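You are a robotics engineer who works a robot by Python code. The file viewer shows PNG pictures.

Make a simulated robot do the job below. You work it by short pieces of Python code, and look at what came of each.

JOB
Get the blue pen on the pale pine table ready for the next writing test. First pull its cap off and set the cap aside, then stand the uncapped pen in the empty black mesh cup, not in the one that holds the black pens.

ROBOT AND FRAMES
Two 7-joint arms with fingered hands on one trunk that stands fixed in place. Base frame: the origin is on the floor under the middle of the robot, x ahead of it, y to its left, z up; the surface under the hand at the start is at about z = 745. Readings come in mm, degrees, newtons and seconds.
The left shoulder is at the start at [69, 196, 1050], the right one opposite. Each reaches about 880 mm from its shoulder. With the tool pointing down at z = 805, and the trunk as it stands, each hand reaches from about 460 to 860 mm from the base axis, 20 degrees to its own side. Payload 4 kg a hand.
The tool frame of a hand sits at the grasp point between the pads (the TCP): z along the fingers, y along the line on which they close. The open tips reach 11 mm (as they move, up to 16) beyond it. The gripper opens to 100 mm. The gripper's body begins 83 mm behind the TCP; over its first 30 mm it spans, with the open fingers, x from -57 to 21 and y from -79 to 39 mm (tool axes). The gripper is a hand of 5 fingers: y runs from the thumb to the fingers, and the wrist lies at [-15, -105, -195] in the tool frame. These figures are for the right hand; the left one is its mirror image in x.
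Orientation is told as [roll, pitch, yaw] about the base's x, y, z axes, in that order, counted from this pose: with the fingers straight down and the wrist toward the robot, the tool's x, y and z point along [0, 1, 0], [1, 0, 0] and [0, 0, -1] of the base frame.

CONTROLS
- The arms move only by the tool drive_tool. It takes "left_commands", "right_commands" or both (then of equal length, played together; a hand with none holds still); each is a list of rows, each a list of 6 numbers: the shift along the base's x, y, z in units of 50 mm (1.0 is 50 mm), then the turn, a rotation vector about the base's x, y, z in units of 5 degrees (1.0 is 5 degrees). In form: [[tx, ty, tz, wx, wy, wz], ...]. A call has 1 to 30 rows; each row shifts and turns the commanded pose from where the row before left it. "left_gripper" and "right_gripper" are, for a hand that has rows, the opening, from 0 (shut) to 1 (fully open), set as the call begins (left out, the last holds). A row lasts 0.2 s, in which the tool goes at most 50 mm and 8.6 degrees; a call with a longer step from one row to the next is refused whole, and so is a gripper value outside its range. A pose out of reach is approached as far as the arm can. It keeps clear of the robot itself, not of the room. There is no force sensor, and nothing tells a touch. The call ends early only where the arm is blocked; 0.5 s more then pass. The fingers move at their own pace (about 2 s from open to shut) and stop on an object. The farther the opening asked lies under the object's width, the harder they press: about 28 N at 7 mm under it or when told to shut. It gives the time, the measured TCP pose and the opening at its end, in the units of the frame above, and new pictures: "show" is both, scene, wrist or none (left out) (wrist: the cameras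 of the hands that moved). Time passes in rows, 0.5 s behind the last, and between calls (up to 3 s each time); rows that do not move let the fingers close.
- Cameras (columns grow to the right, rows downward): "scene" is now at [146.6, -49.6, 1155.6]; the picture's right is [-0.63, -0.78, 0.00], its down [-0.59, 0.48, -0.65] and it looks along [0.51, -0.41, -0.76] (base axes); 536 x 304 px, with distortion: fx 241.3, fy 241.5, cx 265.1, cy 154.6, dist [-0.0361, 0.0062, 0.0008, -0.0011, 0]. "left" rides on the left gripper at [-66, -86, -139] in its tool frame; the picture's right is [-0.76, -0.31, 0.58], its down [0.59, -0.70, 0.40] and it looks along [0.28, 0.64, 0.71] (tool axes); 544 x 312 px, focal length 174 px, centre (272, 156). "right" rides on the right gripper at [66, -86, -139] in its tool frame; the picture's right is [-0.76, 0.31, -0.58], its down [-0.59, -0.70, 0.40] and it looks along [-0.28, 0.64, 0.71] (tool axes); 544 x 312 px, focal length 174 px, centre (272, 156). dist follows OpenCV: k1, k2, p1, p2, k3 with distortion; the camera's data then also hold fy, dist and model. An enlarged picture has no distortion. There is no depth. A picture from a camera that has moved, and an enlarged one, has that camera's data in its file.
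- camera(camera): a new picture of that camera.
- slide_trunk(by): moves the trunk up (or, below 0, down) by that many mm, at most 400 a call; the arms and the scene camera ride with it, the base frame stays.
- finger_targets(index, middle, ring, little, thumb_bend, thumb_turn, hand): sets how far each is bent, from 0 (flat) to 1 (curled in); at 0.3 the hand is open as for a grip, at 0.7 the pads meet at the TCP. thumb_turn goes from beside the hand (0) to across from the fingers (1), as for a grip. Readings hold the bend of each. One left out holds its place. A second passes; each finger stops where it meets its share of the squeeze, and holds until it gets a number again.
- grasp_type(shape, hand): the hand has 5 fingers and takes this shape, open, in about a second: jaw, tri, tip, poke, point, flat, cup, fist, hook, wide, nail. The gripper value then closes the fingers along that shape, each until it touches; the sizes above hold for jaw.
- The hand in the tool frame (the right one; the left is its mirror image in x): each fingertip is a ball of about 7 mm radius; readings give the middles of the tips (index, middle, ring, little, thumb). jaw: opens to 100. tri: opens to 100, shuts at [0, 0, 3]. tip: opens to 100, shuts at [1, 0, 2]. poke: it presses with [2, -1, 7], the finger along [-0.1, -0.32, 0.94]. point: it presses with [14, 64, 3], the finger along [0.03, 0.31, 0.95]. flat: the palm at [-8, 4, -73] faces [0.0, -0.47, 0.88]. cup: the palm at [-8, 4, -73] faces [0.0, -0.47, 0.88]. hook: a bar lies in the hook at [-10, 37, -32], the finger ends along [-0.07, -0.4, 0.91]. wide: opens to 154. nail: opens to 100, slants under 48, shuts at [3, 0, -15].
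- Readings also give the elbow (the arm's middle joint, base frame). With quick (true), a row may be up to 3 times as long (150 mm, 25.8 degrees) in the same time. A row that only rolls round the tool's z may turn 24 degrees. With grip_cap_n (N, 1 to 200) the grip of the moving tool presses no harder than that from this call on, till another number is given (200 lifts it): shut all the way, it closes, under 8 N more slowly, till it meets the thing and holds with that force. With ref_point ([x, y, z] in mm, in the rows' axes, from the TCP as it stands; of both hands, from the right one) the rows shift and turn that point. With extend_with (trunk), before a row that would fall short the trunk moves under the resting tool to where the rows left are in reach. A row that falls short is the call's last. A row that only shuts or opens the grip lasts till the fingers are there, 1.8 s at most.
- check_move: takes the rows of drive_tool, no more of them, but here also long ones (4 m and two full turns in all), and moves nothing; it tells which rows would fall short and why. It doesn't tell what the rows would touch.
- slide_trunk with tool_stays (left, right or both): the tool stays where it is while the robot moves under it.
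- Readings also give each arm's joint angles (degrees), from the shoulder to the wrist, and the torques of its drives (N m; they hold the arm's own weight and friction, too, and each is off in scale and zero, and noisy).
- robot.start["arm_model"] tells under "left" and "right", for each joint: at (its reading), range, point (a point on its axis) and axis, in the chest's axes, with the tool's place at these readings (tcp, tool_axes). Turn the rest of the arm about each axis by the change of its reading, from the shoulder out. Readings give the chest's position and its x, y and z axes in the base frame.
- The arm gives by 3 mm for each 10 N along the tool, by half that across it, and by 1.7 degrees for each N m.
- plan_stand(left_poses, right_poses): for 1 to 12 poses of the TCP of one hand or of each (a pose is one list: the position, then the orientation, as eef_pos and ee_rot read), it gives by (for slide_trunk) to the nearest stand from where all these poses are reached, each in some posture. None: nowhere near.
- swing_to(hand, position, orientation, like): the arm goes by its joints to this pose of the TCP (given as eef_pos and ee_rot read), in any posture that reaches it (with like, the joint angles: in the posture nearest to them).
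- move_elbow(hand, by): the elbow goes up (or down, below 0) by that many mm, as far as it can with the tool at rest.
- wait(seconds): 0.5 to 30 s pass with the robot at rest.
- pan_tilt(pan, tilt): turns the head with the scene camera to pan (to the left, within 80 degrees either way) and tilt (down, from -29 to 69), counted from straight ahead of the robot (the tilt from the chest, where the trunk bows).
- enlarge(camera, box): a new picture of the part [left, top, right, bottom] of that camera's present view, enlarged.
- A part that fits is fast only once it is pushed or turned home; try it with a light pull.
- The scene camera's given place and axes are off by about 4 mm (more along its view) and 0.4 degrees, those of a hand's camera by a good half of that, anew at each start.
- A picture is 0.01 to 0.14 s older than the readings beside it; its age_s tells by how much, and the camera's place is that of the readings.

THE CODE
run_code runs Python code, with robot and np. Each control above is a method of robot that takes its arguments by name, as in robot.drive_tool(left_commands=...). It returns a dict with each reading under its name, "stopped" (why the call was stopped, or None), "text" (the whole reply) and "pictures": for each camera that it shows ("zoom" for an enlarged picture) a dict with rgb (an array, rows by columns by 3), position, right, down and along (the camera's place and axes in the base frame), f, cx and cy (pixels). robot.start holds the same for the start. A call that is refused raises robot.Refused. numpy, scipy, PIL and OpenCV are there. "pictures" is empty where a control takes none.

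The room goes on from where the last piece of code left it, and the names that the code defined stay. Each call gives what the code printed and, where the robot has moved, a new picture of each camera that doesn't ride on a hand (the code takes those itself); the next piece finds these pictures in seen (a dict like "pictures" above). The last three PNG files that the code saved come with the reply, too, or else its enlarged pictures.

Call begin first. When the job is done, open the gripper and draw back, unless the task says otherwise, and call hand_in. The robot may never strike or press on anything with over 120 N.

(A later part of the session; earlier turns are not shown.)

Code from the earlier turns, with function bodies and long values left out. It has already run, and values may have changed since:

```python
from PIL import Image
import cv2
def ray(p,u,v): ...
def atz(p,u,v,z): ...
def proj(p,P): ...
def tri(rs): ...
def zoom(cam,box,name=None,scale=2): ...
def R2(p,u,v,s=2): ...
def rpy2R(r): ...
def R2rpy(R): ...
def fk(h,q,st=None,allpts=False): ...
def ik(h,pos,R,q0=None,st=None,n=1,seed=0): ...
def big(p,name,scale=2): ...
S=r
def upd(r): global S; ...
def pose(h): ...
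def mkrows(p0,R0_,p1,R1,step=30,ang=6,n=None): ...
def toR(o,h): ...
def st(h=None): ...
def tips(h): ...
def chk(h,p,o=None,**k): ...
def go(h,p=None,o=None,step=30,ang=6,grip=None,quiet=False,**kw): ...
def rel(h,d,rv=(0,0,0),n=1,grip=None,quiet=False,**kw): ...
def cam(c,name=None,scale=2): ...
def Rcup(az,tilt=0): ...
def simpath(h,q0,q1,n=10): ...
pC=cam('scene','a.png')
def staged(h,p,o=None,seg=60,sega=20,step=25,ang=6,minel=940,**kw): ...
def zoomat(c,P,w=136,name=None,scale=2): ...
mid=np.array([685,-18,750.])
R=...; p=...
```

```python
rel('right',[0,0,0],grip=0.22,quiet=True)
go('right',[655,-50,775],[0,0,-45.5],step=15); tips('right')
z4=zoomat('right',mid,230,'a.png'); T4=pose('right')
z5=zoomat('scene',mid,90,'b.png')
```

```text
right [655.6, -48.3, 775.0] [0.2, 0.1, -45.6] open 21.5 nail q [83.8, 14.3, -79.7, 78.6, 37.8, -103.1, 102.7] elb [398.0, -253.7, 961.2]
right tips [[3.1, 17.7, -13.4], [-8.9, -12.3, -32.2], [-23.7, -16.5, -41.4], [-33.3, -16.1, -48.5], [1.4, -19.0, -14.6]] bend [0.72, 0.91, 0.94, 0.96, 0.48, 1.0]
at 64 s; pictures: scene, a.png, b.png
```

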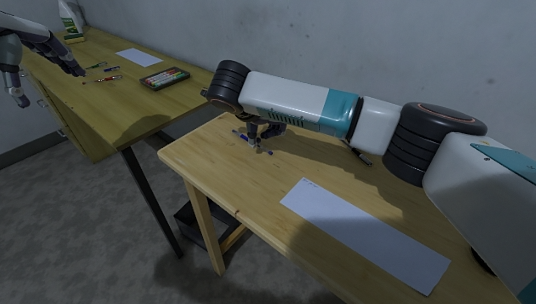

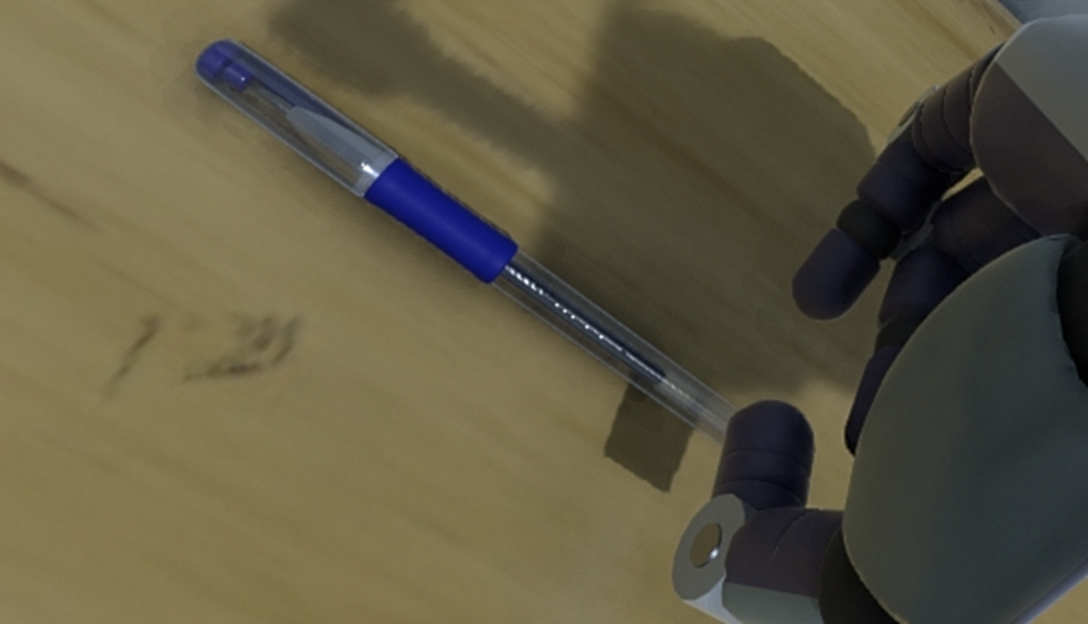

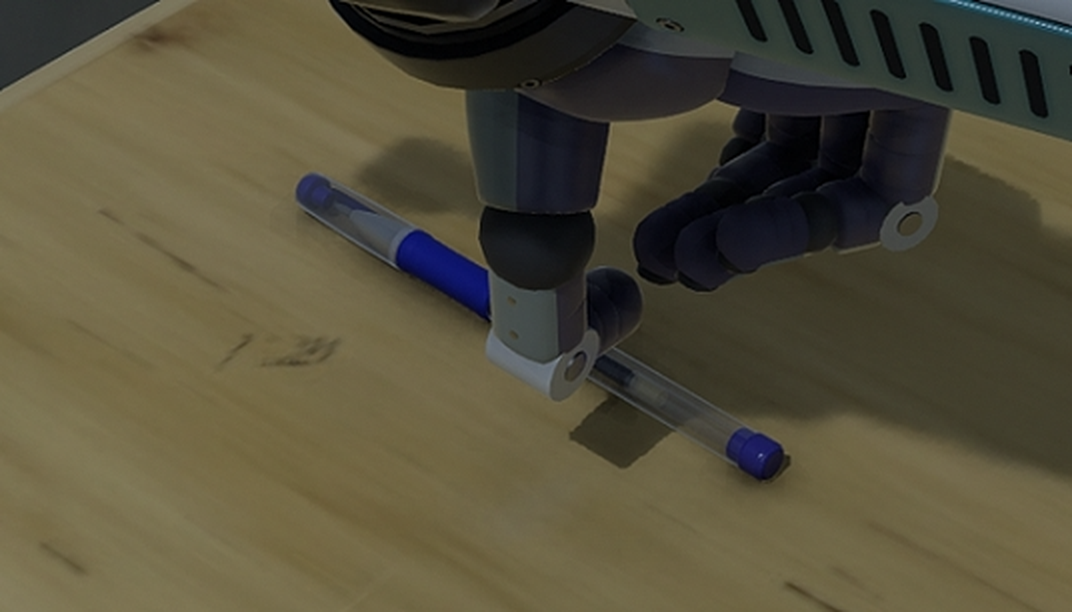

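```python
def az(p,uv,z):
    o,d=R2(p,*uv); return o+d*(z-o[2])/d[2]
for zz in (751,753):
    A=az(z4,(205,54),zz);B=az(z4,(382,177),zz);C=az(z4,(503,263),zz);D=az(z4,(662,377),zz)
    u=(A-D)/np.linalg.norm(A-D); print(A,B,C,D,np.degrees(np.arctan2(u[1],u[0])))
print(az(z5,(770,463),751),az(z5,(305,186),751))
A=az(z4,(205,54),752);D=az(z4,(662,377),752);u=(A-D)/np.linalg.norm(A-D)
G=D-u*10   # ink end is ~42 mm from the tail
yaw=np.degrees(np.arctan2(u[1],u[0]))-90
Rg=rpy2R([0,0,yaw]); tcp=G-Rg@[2.8,-0.7,0]; print(G,yaw,tcp)
go('right',[tcp[0],tcp[1],746],Rg,step=8)
zoomat('right',G,120,'a.png'); zoomat('scene',G,90,'b.png');
```

```text
[746.6  34.8 751. ] [719.1   8.6 751. ] [697.6 -11.3 751. ] [665.9 -40.5 751. ] 43.04457881963308
[745.3  35.1 753. ] [718.1   9.2 753. ] [696.9 -10.5 753. ] [665.6 -39.3 753. ] 43.044578819633095
[629.3 -64.8 751. ] [739.3  36.6 751. ]
[658.5 -46.7 752. ] -46.95542118036691 [656.9 -49.1 752. ]
right [656.7, -50.6, 745.2] [0.0, 0.1, -46.6] open 21.5 nail q [81.3, 13.7, -80.3, 76.3, 35.9, -101.0, 103.8] elb [393.4, -248.0, 950.5]
at 65 s; pictures: scene, a.png, b.png
```

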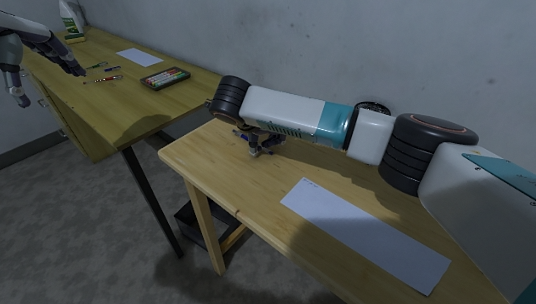

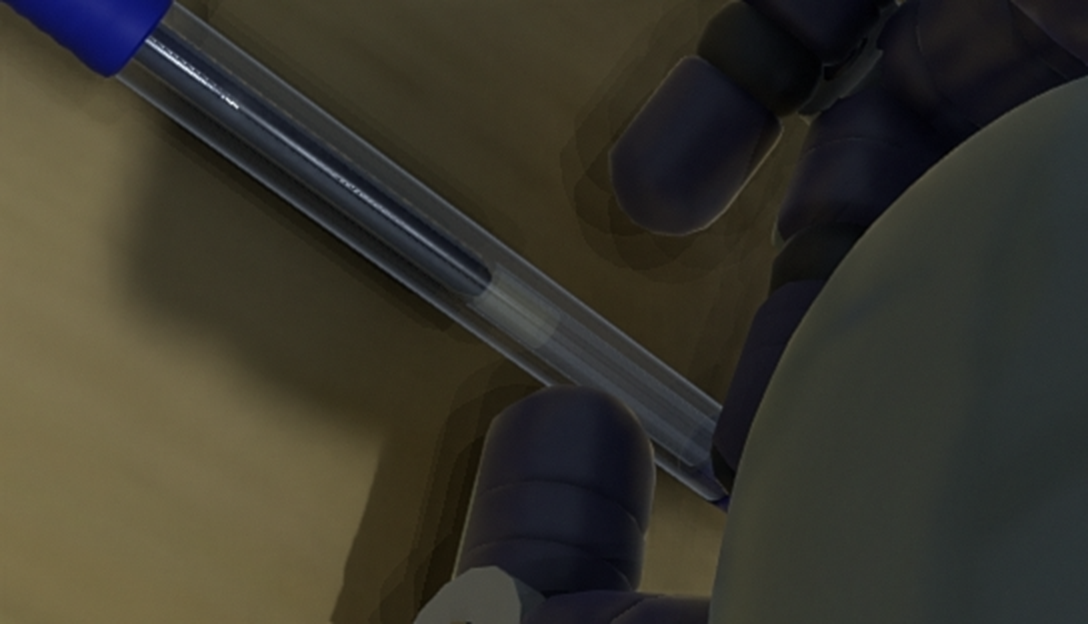

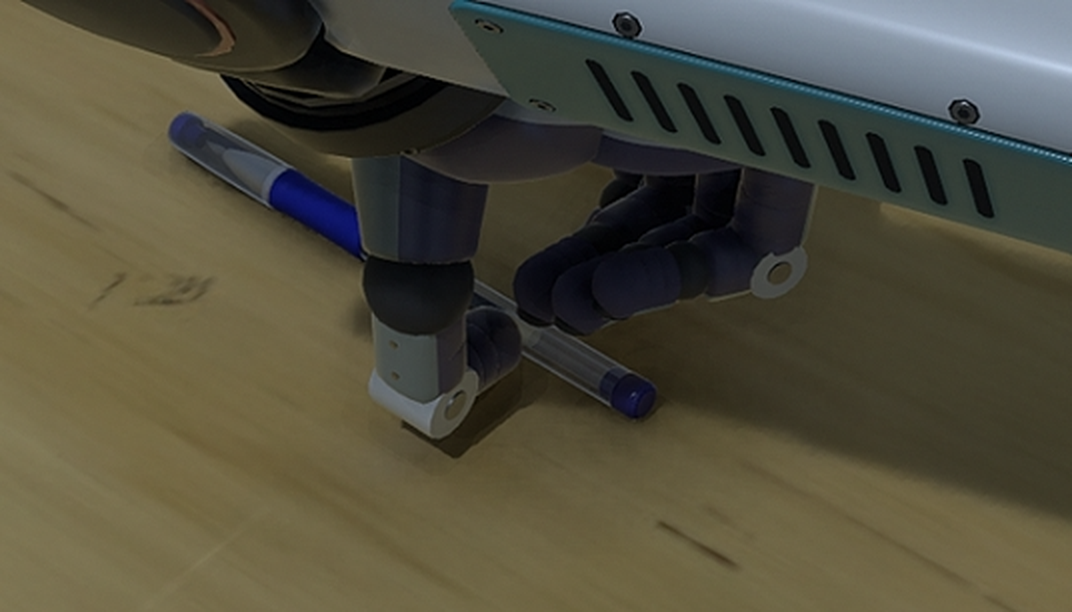

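```python
print(S['right_joint torques'])
for i in range(7):
    rel('right',[0,0,-1.2],quiet=True); print(S['right_eef_pos'],S['right_ee_rot'],S['right_joint torques'],S['right_fingertips'][0],S['right_fingertips'][4])
    if S['right_joint torques'][4]>-0.35: break
zoomat('right',G,120,'a.png'); zoomat('scene',G,90,'b.png');
```

```text
[16.48, 1.05, 5.96, 0.55, -0.72, -0.07, 0.14]
[657.1, -50.5, 745.4] [0.0, 0.1, -46.5] [17.32, 0.83, 6.17, 0.4, -0.69, -0.23, 0.01] [3.1, 17.7, -13.4] [1.4, -19.0, -14.6]
[656.7, -50.6, 744.5] [0.0, 0.1, -46.5] [17.0, 0.78, 6.08, 0.05, -0.69, -0.11, 0.07] [3.1, 17.7, -13.4] [1.4, -19.0, -14.6]
[655.9, -50.2, 742.2] [0.0, 0.1, -46.5] [16.9, 0.68, 6.1, 0.57, -0.66, -0.23, 0.16] [3.1, 17.7, -13.4] [1.4, -19.0, -14.6]
[658.1, -48.2, 741.6] [0.0, 0.1, -46.5] [17.37, 1.48, 6.3, 0.66, -0.63, -0.36, 0.12] [3.1, 17.7, -13.4] [1.4, -19.0, -14.6]
[655.8, -50.2, 739.9] [0.0, 0.1, -46.5] [16.43, 1.32, 5.95, 0.3, -0.71, -0.28, 0.16] [3.1, 17.7, -13.4] [1.4, -19.0, -14.6]
[656.8, -49.6, 738.5] [0.0, 0.1, -46.5] [16.04, 0.75, 5.31, -0.04, -0.51, -0.18, 0.06] [3.1, 17.7, -13.4] [1.4, -19.0, -14.6]
[656.9, -49.3, 739.6] [0.2, 0.0, -46.4] [15.07, 0.26, 5.2, 0.02, -0.22, 0.05, 0.06] [3.1, 17.7, -13.4] [1.4, -19.0, -14.6]
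at 71 s; pictures: scene, a.png, b.png
```

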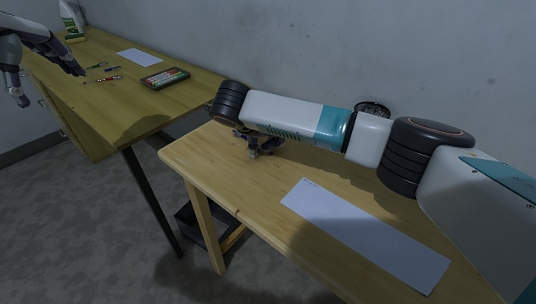

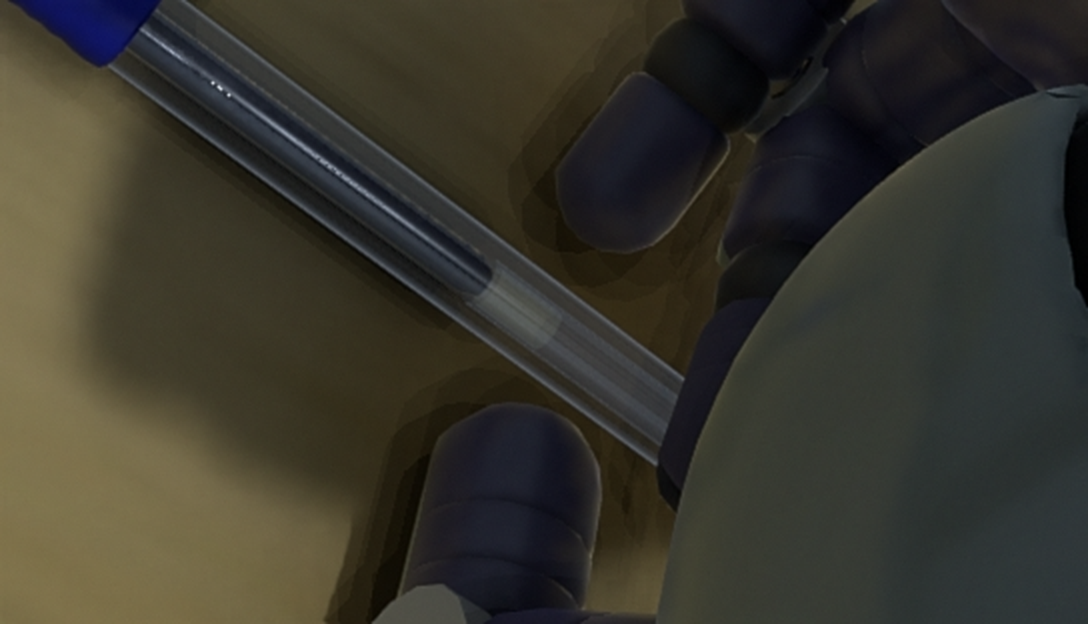

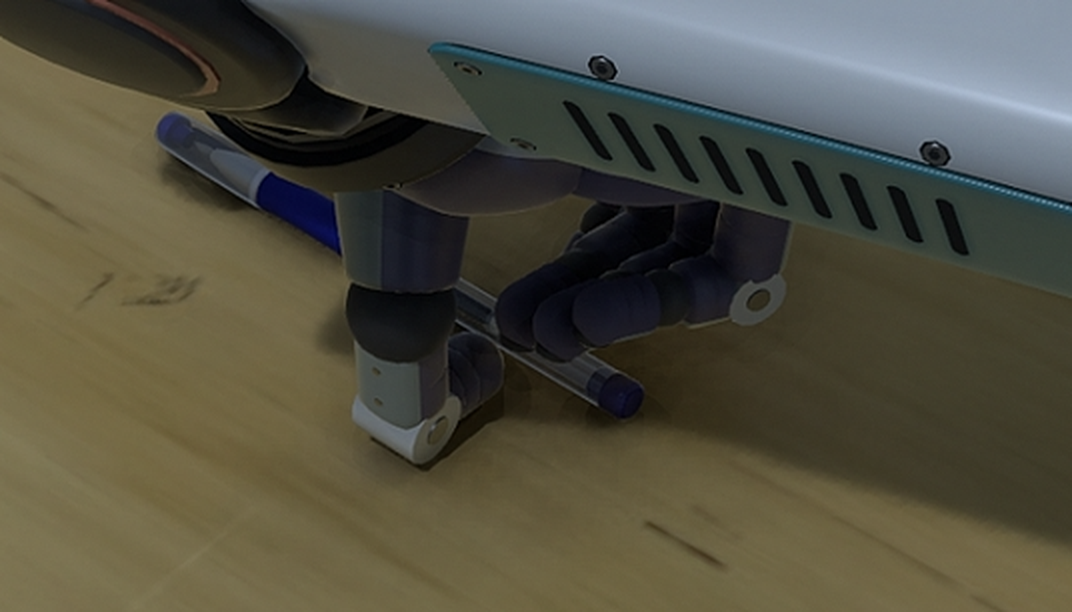

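```python
rel('right',[0,0,0],grip=0.0,grip_cap_n=5); tips('right')
rel('right',[0,0,0],n=3); tips('right')
zoomat('right',G,120,'a.png')
rel('right',[0,0,24],n=3); tips('right')
p,R=pose('right')
zA=zoomat('right',p+R@[45,0,-15],250,'b.png'); TA=pose('right')
zB=zoomat('scene',p+R@[45,0,-15],90,'c.png');
```

```text
right [657.4, -48.8, 737.9] [0.0, 0.1, -46.4] open 4.6 nail q [80.5, 13.3, -80.5, 75.6, 35.2, -100.3, 103.9] elb [394.8, -247.5, 940.5]
right tips [[4.7, 8.4, -16.2], [-9.5, -11.5, -34.0], [-24.1, -16.3, -41.7], [-33.3, -16.6, -50.0], [3.4, -12.5, -15.6]] bend [0.77, 0.92, 0.94, 0.97, 0.47, 1.0]
right [657.4, -48.6, 738.2] [0.0, 0.1, -46.4] open 2.5 nail q [80.5, 13.3, -80.5, 75.6, 35.2, -100.3, 103.9] elb [394.8, -247.5, 940.5]
right tips [[4.3, 8.2, -15.8], [-7.9, -16.3, -42.7], [-23.3, -19.2, -50.7], [-31.2, -17.9, -59.2], [2.5, -10.6, -14.4]] bend [0.77, 0.98, 0.99, 1.0, 0.47, 1.0]
right [657.0, -51.6, 760.0] [0.0, 0.1, -46.4] open 0.1 nail q [82.5, 13.7, -80.2, 76.8, 36.9, -101.8, 103.4] elb [397.3, -250.2, 957.6]
right tips [[5.4, 4.2, -16.7], [-7.7, -16.1, -46.3], [-22.5, -17.6, -53.1], [-32.0, -17.1, -61.2], [2.1, -6.7, -15.5]] bend [0.8, 1.0, 1.0, 1.0, 0.97, 1.0]
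at 75 s; pictures: scene, a.png, b.png, c.png
```

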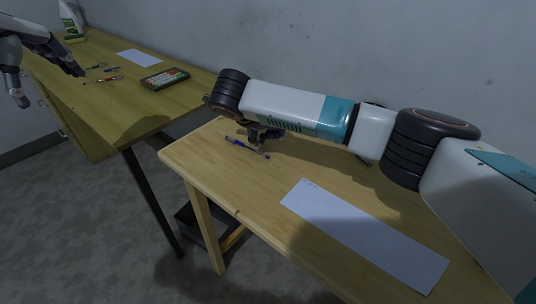

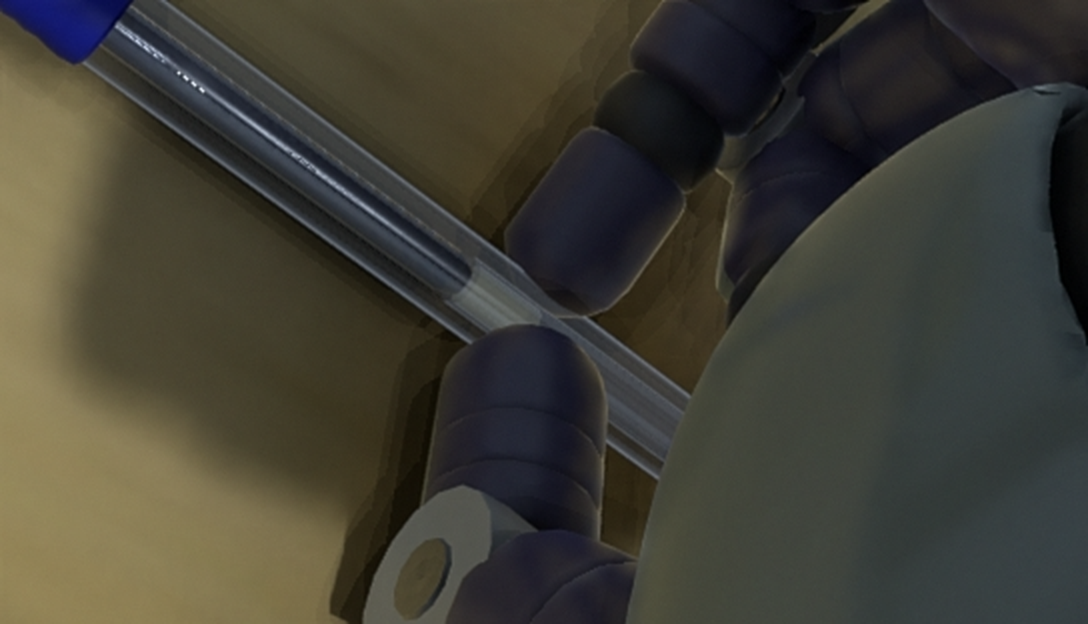

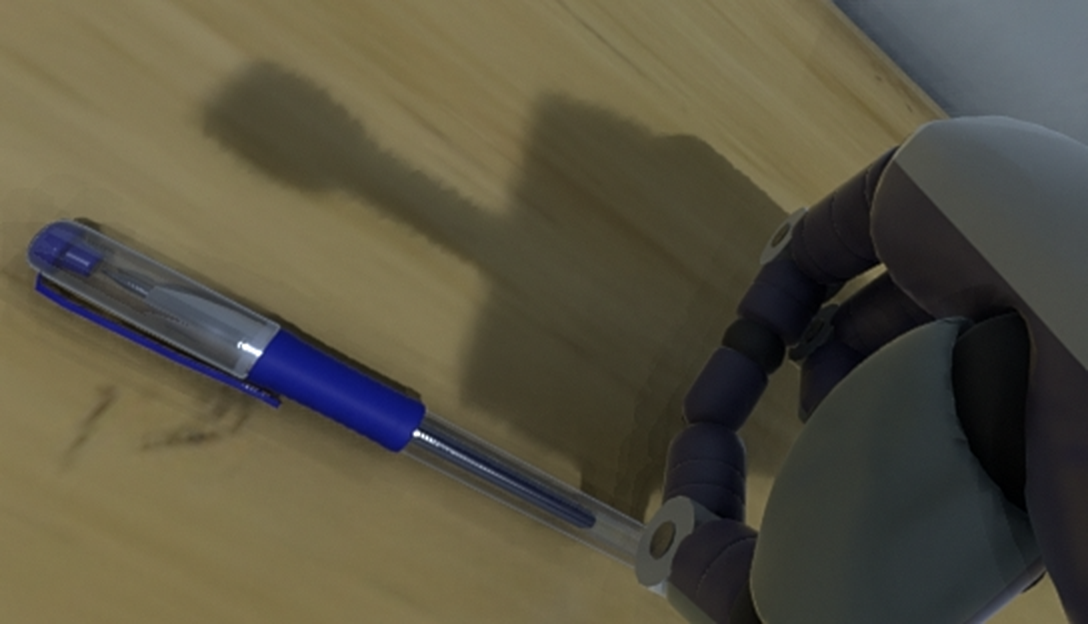

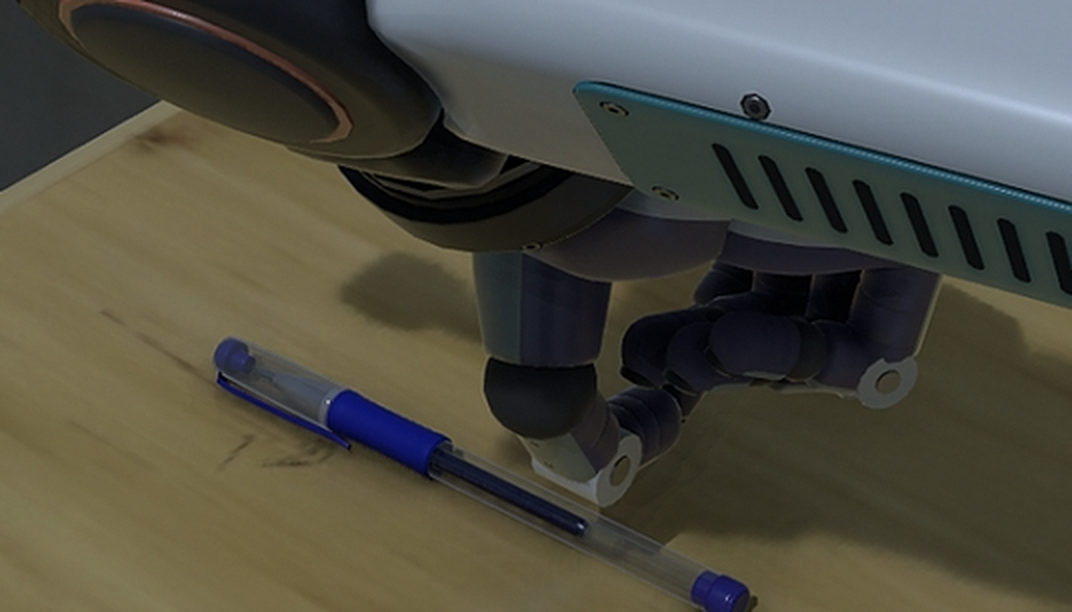

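```python
rel('right',[0,0,60],n=3,grip=0.25)
Pv=np.array([560,220,1110.]); camp=pC['position']
x=(Pv-camp)/np.linalg.norm(Pv-camp)
z=np.cross(x,[0,0,1.]); z/=np.linalg.norm(z); z=z*np.cos(.5)+np.cross(x,z)*np.sin(.5); y=np.cross(z,x)
Rv=np.c_[x,y,z]; print(Rv,R2rpy(Rv))
print(ik('left',Pv,Rv,S['left_joint angles'])[0])
chk('left',Pv,Rv)
```

```text
right [657.1, -48.6, 822.8] [0.0, 0.1, -46.4] open 24.3 nail q [87.8, 14.1, -78.0, 78.9, 40.8, -106.9, 101.7] elb [399.4, -249.5, 986.2]
[[ 0.9  0.3  0.4]
 [ 0.5 -0.4 -0.8]
 [-0.1  0.9 -0.5]] [-14.5 -60.6 -47.1]
(np.float64(0.0), array([ 48.2,  41.7,   5.7, 103.7, 110. , -60.2, -25.7]), array([251.3, 426.2, 870.2]))
every row is in reach
left fingertips at the last pose, as now bent (base frame): [[572.0, 198.0, 1160.0], [589.0, 203.0, 1158.0], [602.0, 214.0, 1158.0], [605.0, 240.0, 1162.0], [541.0, 240.0, 1059.0]]
at 77 s; pictures: scene
```

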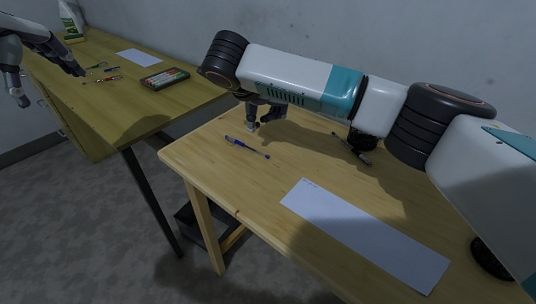

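```python
staged('left',Pv,Rv,minel=800)
upd(robot.pan_tilt(pan=25,tilt=10))
upd(robot.grasp_type(shape='nail',hand='left'))
ims=[]
def profile():
    p,R=pose('left'); z=zoomat('scene',p+R@[0,0,-15],50)
    im=cv2.resize(z['rgb'],None,fx=2,fy=2,interpolation=cv2.INTER_CUBIC)
    im=np.clip((im/255.)**0.6*255,0,255).astype(np.uint8)
    for t in (S['left_fingertips'][0],S['left_fingertips'][4]):
        q=proj(z,p+R@np.array(t))*2; cv2.circle(im,(int(q[0]),int(q[1])),3,(255,0,0),-1)
    a=proj(z,p+R@[0,-45,-7])*2;b=proj(z,p+R@[0,45,-7])*2; cv2.line(im,tuple(int(i) for i in a),tuple(int(i) for i in b),(0,255,0),1)
    print(z['f'],np.linalg.norm(a-b)/90,'px/mm'); tips('left')
    return im
for g,n in ((0.21,'a.png'),(0.09,'b.png')):
    rel('left',[0,0,0],grip=g,quiet=True); rel('left',[0,0,0],n=2,quiet=True)
    Image.fromarray(profile()).save(n)
upd(robot.grasp_type(shape='tri',hand='left'))
rel('left',[0,0,0],grip=0.1,quiet=True); rel('left',[0,0,0],n=2,quiet=True)
Image.fromarray(profile()).save('c.png')
```

```text
left [559.4, 220.3, 1109.9] [-14.4, -60.4, -47.4] open 99.9 jaw q [47.5, 49.7, -0.5, 104.0, 118.5, -52.8, -29.8] elb [230.6, 457.9, 895.3]
2585.8 11.765107476398402 px/mm
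left tips [[-2.8, 18.7, -14.3], [9.4, -12.4, -32.3], [24.5, -15.9, -40.7], [33.1, -14.2, -49.0], [-2.4, -17.9, -14.9]] bend [0.72, 0.91, 0.93, 0.96, 0.48, 1.0]
2585.8 11.760481955175823 px/mm
left tips [[-4.5, 12.7, -15.1], [8.8, -12.7, -32.9], [24.5, -15.9, -40.7], [33.1, -14.2, -49.0], [-2.8, -13.5, -15.0]] bend [0.75, 0.91, 0.94, 0.96, 0.48, 1.0]
2585.8 11.754453529270888 px/mm
left tips [[-8.7, 12.2, 3.1], [8.4, 12.4, 4.0], [24.3, -16.3, -41.0], [32.9, -16.0, -48.7], [0.0, -13.0, 3.3]] bend [0.66, 0.66, 0.93, 0.96, 0.66, 1.0]
at 93 s; pictures: scene, a.png, b.png, c.png
```

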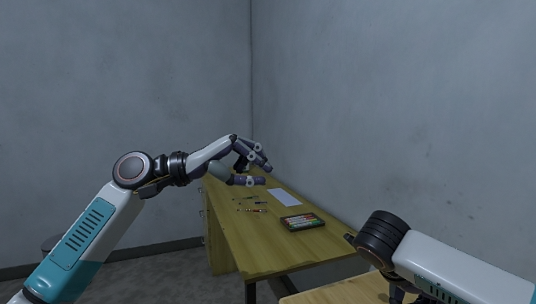

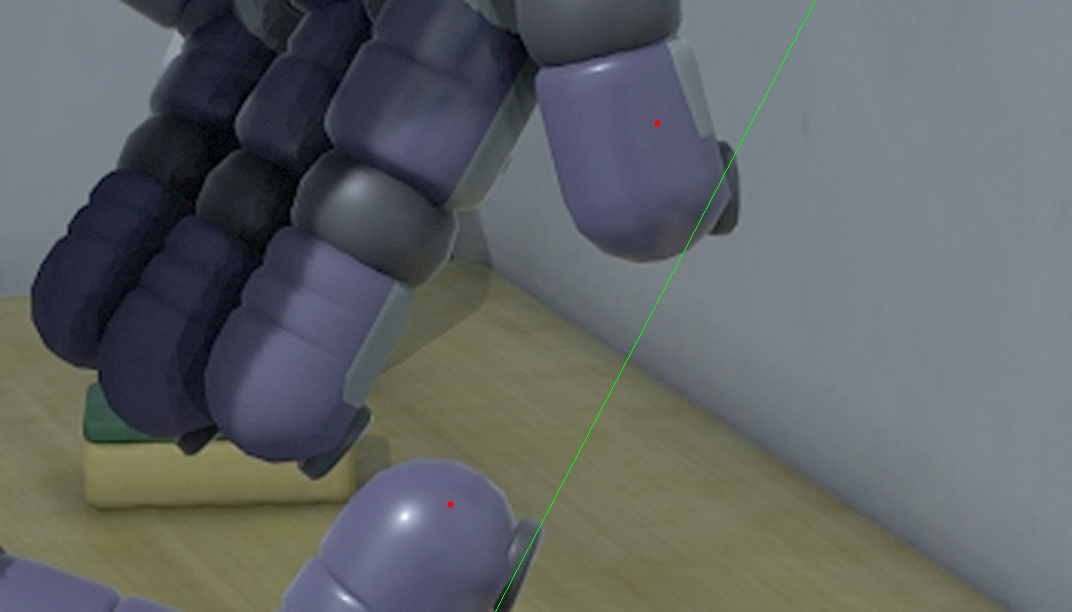

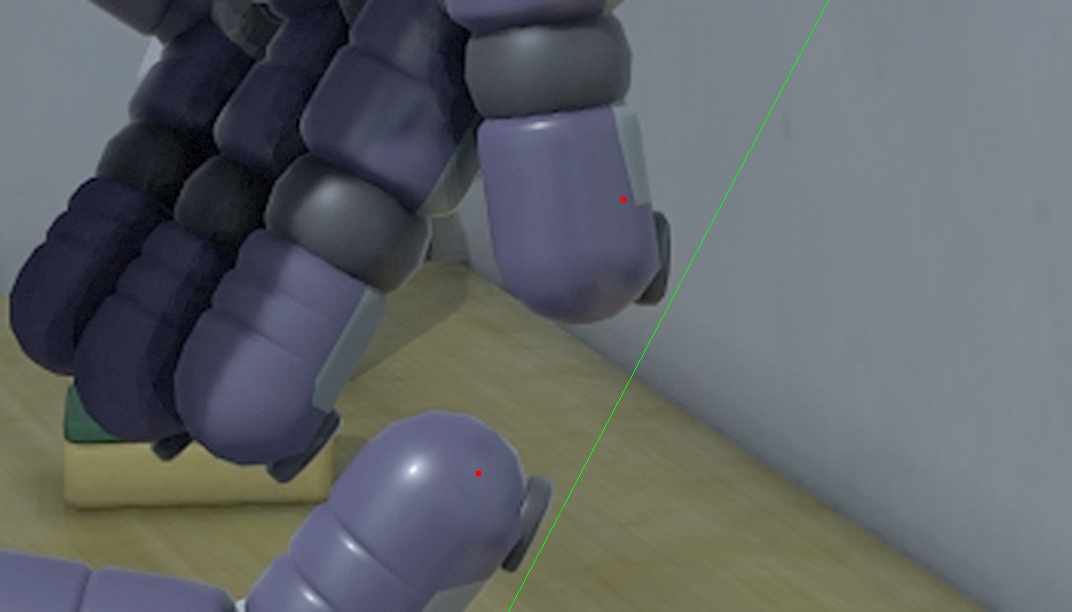

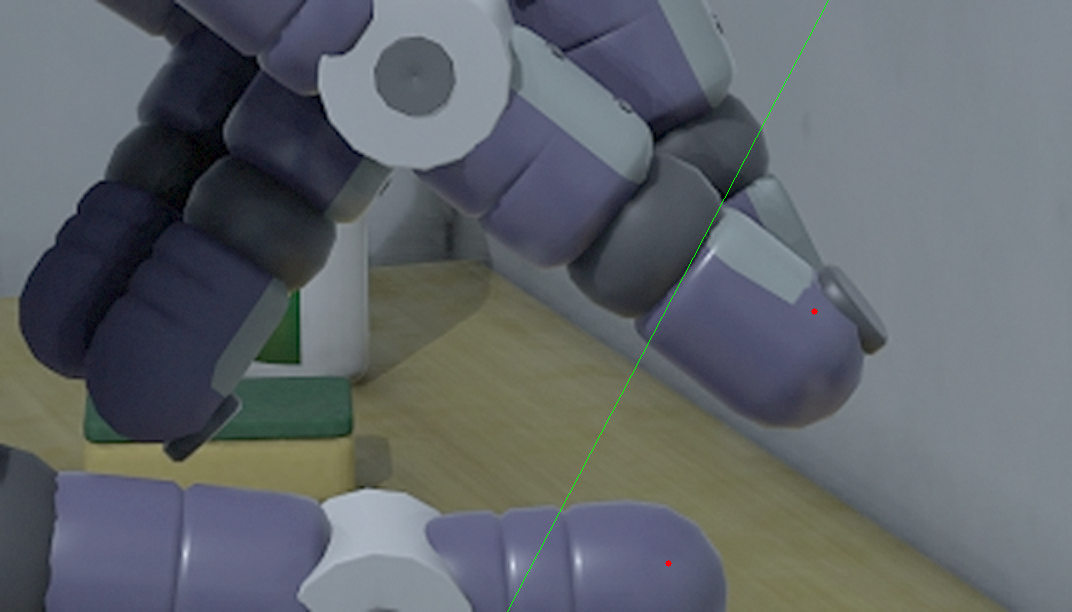

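```python
A=az(zA,(35,243),751);B=az(zA,(268,355),751);C=az(zA,(413,428),751);D=az(zA,(593,520),751)
u=(A-D)/np.linalg.norm(A-D); print(A,B,C,D,np.degrees(np.arctan2(u[1],u[0])))
staged('right',[620,-120,900],[0,-5,-30])
staged('right',[570,-220,940],[0,-10,-10])
upd(robot.pan_tilt(pan=0,tilt=40))
yawL=np.degrees(np.arctan2(u[1],u[0]))-90
chk('left',[620,130,950],[0,-10,yawL])
```

```text
[721.9  54.6 751. ] [697.1  24.6 751. ] [678.    2.4 751. ] [649.8 -30.  751. ] 49.545018782356735
right [618.7, -120.3, 900.5] [-0.2, -5.1, -30.3] open 24.3 nail q [92.4, 32.3, -75.1, 104.1, 43.4, -106.4, 89.7] elb [376.0, -353.0, 1019.6]
right [570.2, -219.6, 940.2] [-0.1, -9.7, -9.8] open 24.3 nail q [91.5, 58.4, -68.9, 123.0, 49.9, -88.7, 68.8] elb [272.9, -473.5, 1035.8]
every row is in reach
left fingertips at the last pose, as now bent (base frame): [[626.0, 116.0, 950.0], [636.0, 128.0, 949.0], [620.0, 163.0, 988.0], [625.0, 171.0, 996.0], [612.0, 138.0, 945.0]]
at 99 s; pictures: scene
```

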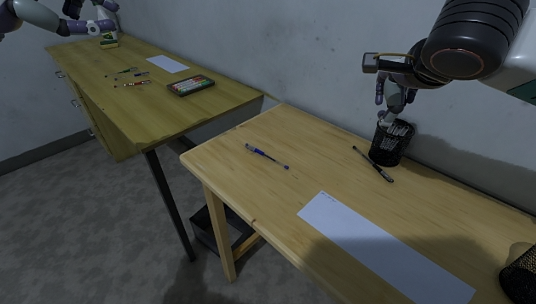

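```python
staged('left',[620,130,950],[0,-10,yawL],minel=830)
upd(robot.grasp_type(shape='nail',hand='left'))
rel('left',[0,0,0],grip=0.22,quiet=True)
G=C+u*8
chk('left',[G[0],G[1],735],[0,0,yawL])
staged('left',[G[0],G[1],830],[0,0,yawL],minel=830)
mid=G.copy()
y1=zoomat('left',mid,200,'a.png')
```

```text
left [619.2, 129.0, 948.2] [0.2, -10.0, -40.9] open 10.2 tri q [75.8, 43.2, -44.1, 102.1, 71.5, -74.6, 6.6] elb [319.8, 413.8, 965.6]
every row is in reach
left fingertips at the last pose, as now bent (base frame): [[696.0, -5.0, 750.0], [681.0, 24.0, 769.0], [687.0, 38.0, 777.0], [693.0, 45.0, 785.0], [668.0, 20.0, 751.0]]
left [683.1, 8.2, 830.3] [0.0, 0.2, -40.4] open 22.0 nail q [76.8, 20.1, -56.4, 77.2, 58.6, -71.4, 5.7] elb [383.8, 289.6, 941.3]
at 111 s; pictures: scene, a.png
```

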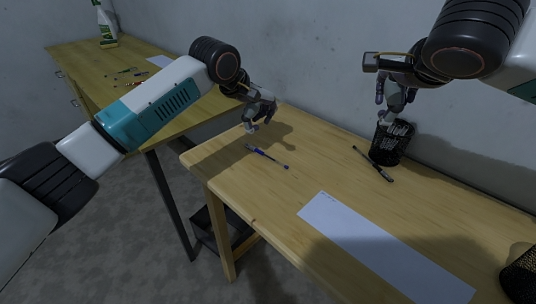

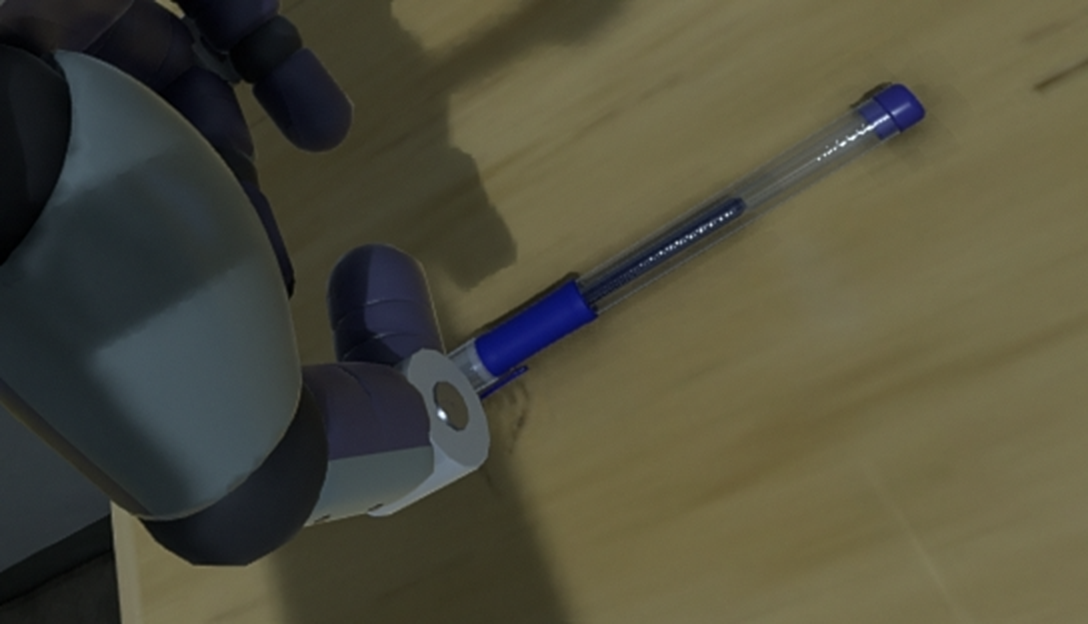

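```python
for uv in ((484,358),(586,299),(742,206),(890,112)): print(az(y1,uv,751))
go('left',[G[0]+1,G[1]+2,765],[0,0,yawL],step=15); tips('left')
y2=zoomat('left',G-u*25,220,'a.png'); TL2=pose('left')
y3=zoomat('scene',G,90,'b.png')
p,R=pose('left')
for t in (S['left_fingertips'][0],S['left_fingertips'][4]): print(proj(y2,p+R@np.array(t))*2+.5)
```

```text
[695.6  23.6 751. ]
[675.3   1.4 751. ]
[647.3 -30.  751. ]
[623.8 -58.  751. ]
left [685.4, 10.3, 763.1] [0.0, 0.1, -40.4] open 22.0 nail q [72.3, 20.4, -58.9, 75.0, 56.7, -64.6, 4.2] elb [369.6, 289.8, 910.9]
left tips [[-3.4, 18.9, -14.7], [9.2, -12.0, -32.1], [24.3, -16.3, -41.0], [32.9, -16.0, -48.7], [-1.9, -19.3, -15.0]] bend [0.72, 0.91, 0.94, 0.96, 0.48, 1.0]
[348.  266.4]
[401.5 434.4]
at 112 s; pictures: scene, a.png, b.png
```

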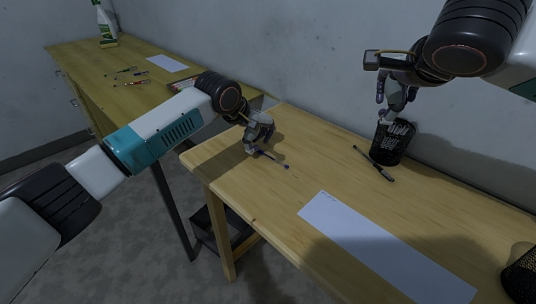

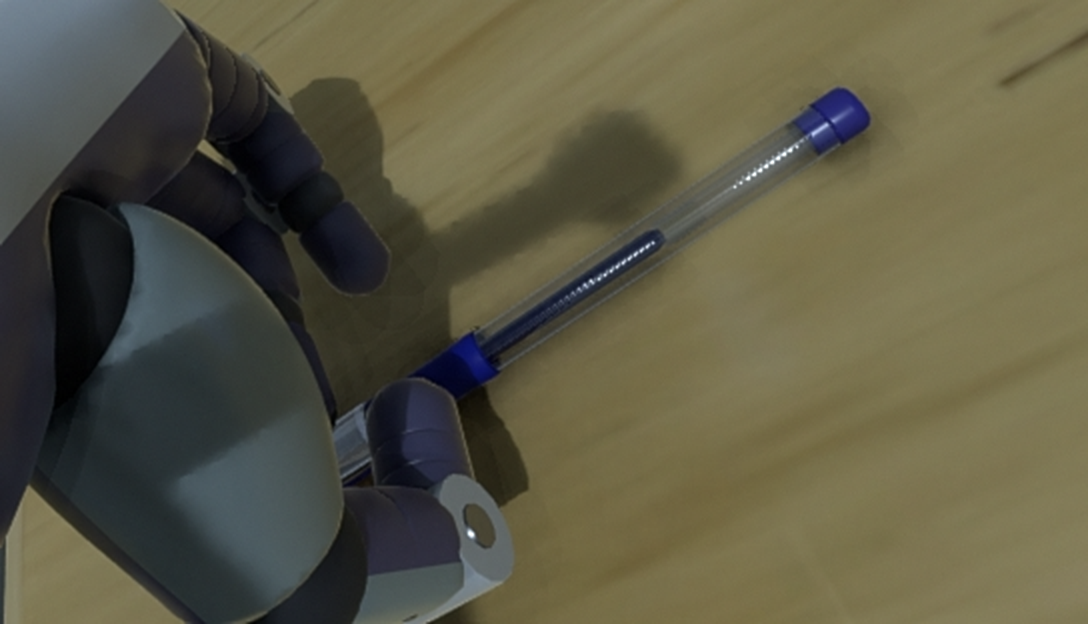

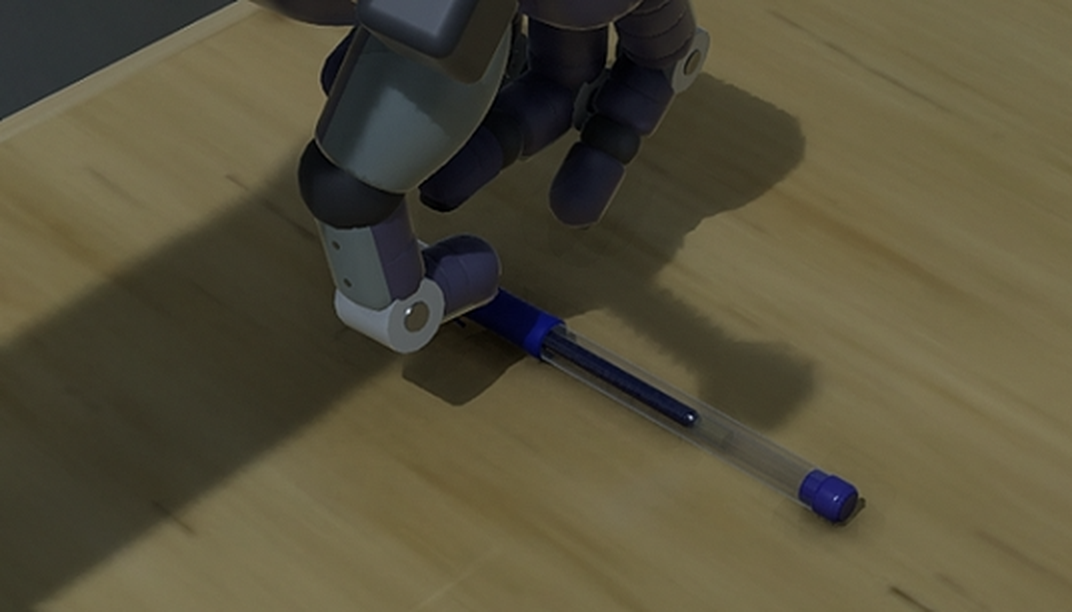

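```python
offL=np.array([-10,7])
C=az(y2,np.array((486,354))+offL,751);E=az(y2,np.array((835,118))+offL,751)
u=(C-E)/np.linalg.norm(C-E); yawL=np.degrees(np.arctan2(u[1],u[0]))-90
G=C+u*7; Rg=rpy2R([0,0,yawL]); tcp=G-Rg@[-3,-0.3,0]; print(C,E,yawL,G,tcp)
go('left',[tcp[0],tcp[1],745],Rg,step=8)
print(S['left_joint torques'])
zoomat('left',G,120,'a.png')
for i in range(6):
    rel('left',[0,0,-1.3],quiet=True); print(S['left_eef_pos'],S['left_ee_rot'],S['left_joint torques'],S['left_fingertips'][0],S['left_fingertips'][4])
zoomat('left',G,120,'b.png'); zoomat('scene',G,60,'c.png');
```

```text
[678.7   2.7 751. ] [626.1 -58.2 751. ] -40.83208816292944 [683.2   8.  751. ] [685.4  10.1 751. ]
left [683.3, 11.2, 746.5] [0.4, -0.4, -41.0] open 22.0 nail q [70.7, 20.3, -59.3, 74.4, 55.8, -62.5, 3.1] elb [366.2, 290.8, 902.7]
[18.5, 0.55, 6.63, 5.25, -0.01, 0.55, 0.19]
[684.9, 12.1, 745.2] [0.4, -0.4, -41.0] [18.85, 1.57, 7.12, 5.09, 0.23, 0.64, 0.11] [-3.4, 18.9, -14.7] [-1.9, -19.3, -15.0]
[684.4, 11.8, 743.7] [0.4, -0.4, -41.0] [17.73, 0.66, 6.77, 5.12, 0.07, 0.69, 0.1] [-3.4, 18.9, -14.7] [-1.9, -19.3, -15.0]
[683.1, 12.7, 742.0] [0.5, -0.5, -40.8] [18.26, 0.32, 6.4, 4.61, 0.24, 0.73, 0.16] [-3.4, 18.9, -14.7] [-1.9, -19.3, -15.0]
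[684.9, 11.4, 740.5] [0.5, -0.4, -41.0] [18.39, 1.43, 7.4, 5.65, 0.07, 0.61, 0.07] [-3.4, 18.9, -14.7] [-1.9, -19.3, -15.0]
[684.3, 12.6, 739.5] [0.4, -0.3, -41.1] [17.73, 1.41, 6.22, 5.39, 0.16, 0.53, 0.16] [-3.4, 18.9, -14.7] [-1.9, -19.3, -15.0]
[684.5, 12.3, 739.0] [0.4, -0.4, -41.1] [16.72, 0.75, 5.84, 4.31, -0.05, 0.3, 0.17] [-3.3, 18.8, -13.6] [-1.9, -19.3, -15.0]
at 119 s; pictures: scene, a.png, b.png, c.png
```

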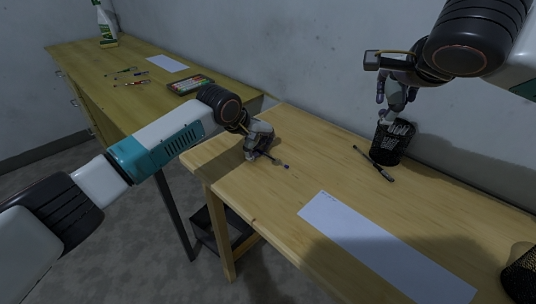

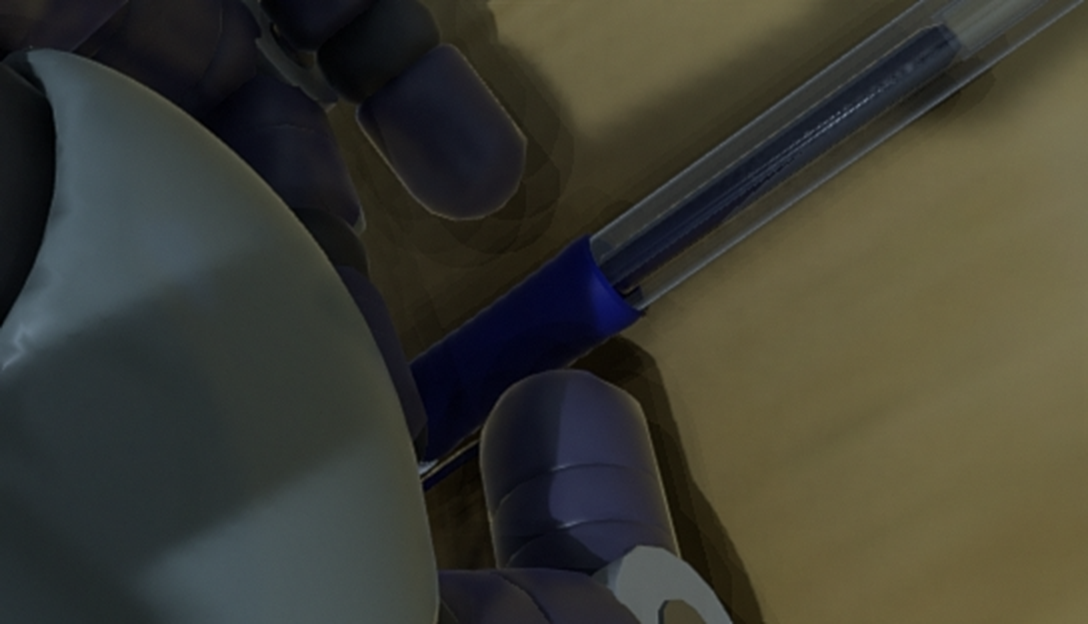

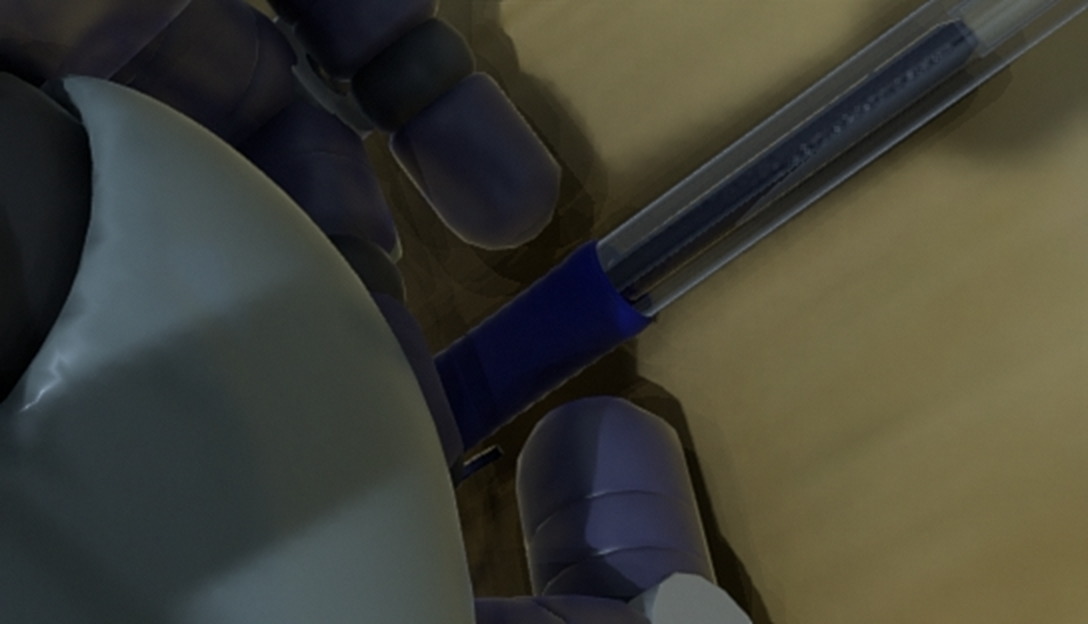

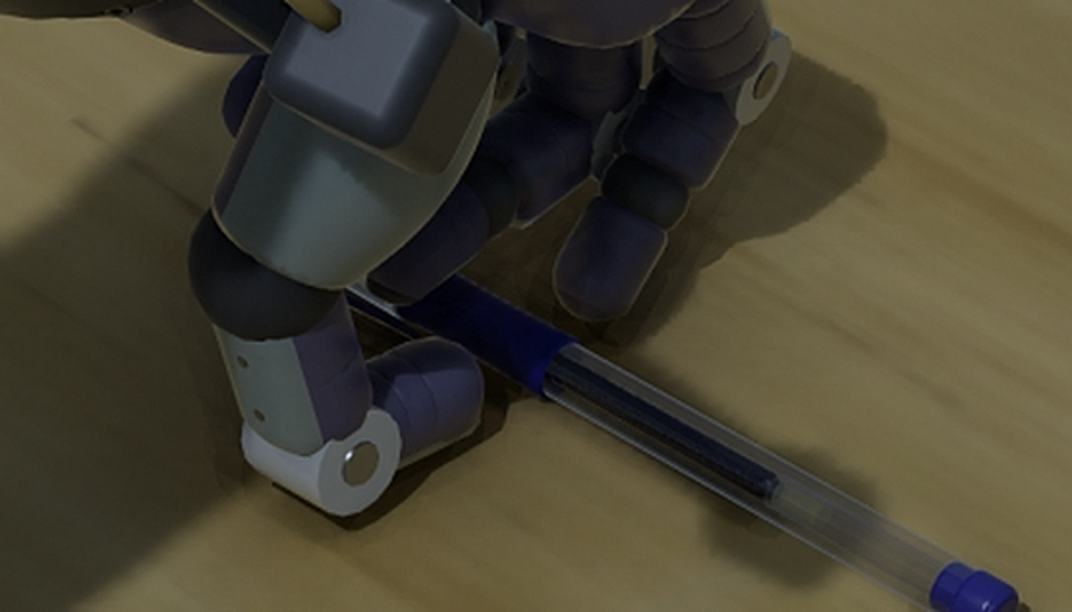

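```python
rel('left',-u*3+np.array([0,0,1.0]),quiet=True)
for i in range(3):
    rel('left',[0,0,-1.7],quiet=True); print(S['left_eef_pos'],S['left_ee_rot'],S['left_joint torques'],S['left_fingertips'][0],S['left_fingertips'][4])
zoomat('scene',G,60,'a.png')
rel('left',[0,0,0],grip=0.0,grip_cap_n=5); tips('left'); print(S['left_joint torques'])
rel('left',[0,0,0],n=3); tips('left')
zoomat('left',G,100,'b.png'); zoomat('scene',G,60,'c.png');
```

```text
[682.8, 8.7, 739.2] [0.6, -0.5, -41.0] [16.49, 1.41, 6.09, 3.84, -0.09, 0.25, 0.01] [-3.3, 18.0, -14.7] [-1.9, -19.3, -15.0]
[683.2, 8.7, 739.1] [0.6, -0.6, -41.0] [15.14, 0.64, 5.69, 3.97, -0.01, 0.16, 0.06] [-3.3, 18.0, -14.7] [-1.9, -19.3, -15.0]
[683.2, 8.5, 739.0] [0.1, -0.7, -41.0] [13.35, 0.57, 4.46, 3.49, 0.26, -0.42, -0.03] [-3.3, 18.0, -14.7] [-1.9, -19.3, -15.0]
left [682.0, 9.1, 737.8] [0.1, -0.5, -40.9] open 7.5 nail q [69.8, 20.0, -59.2, 74.0, 55.6, -61.7, 3.0] elb [365.5, 287.6, 898.5]
left tips [[-3.8, 10.4, -16.3], [9.2, -12.0, -32.1], [24.3, -16.3, -41.0], [32.9, -16.0, -48.7], [-2.1, -12.2, -15.0]] bend [0.76, 0.91, 0.94, 0.96, 0.48, 1.0]
[14.83, 1.11, 4.17, 3.51, 0.04, -0.05, 0.04]
left [682.2, 9.5, 737.3] [0.1, -0.5, -40.9] open 5.7 nail q [69.8, 20.0, -59.2, 73.9, 55.6, -61.7, 2.9] elb [365.5, 287.6, 898.5]
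left tips [[-5.0, 10.1, -15.3], [8.1, -16.8, -43.8], [22.6, -19.2, -49.8], [32.0, -17.2, -59.5], [-3.2, -11.0, -15.9]] bend [0.77, 0.99, 0.99, 1.0, 0.47, 1.0]
at 123 s; pictures: scene, a.png, b.png, c.png
```

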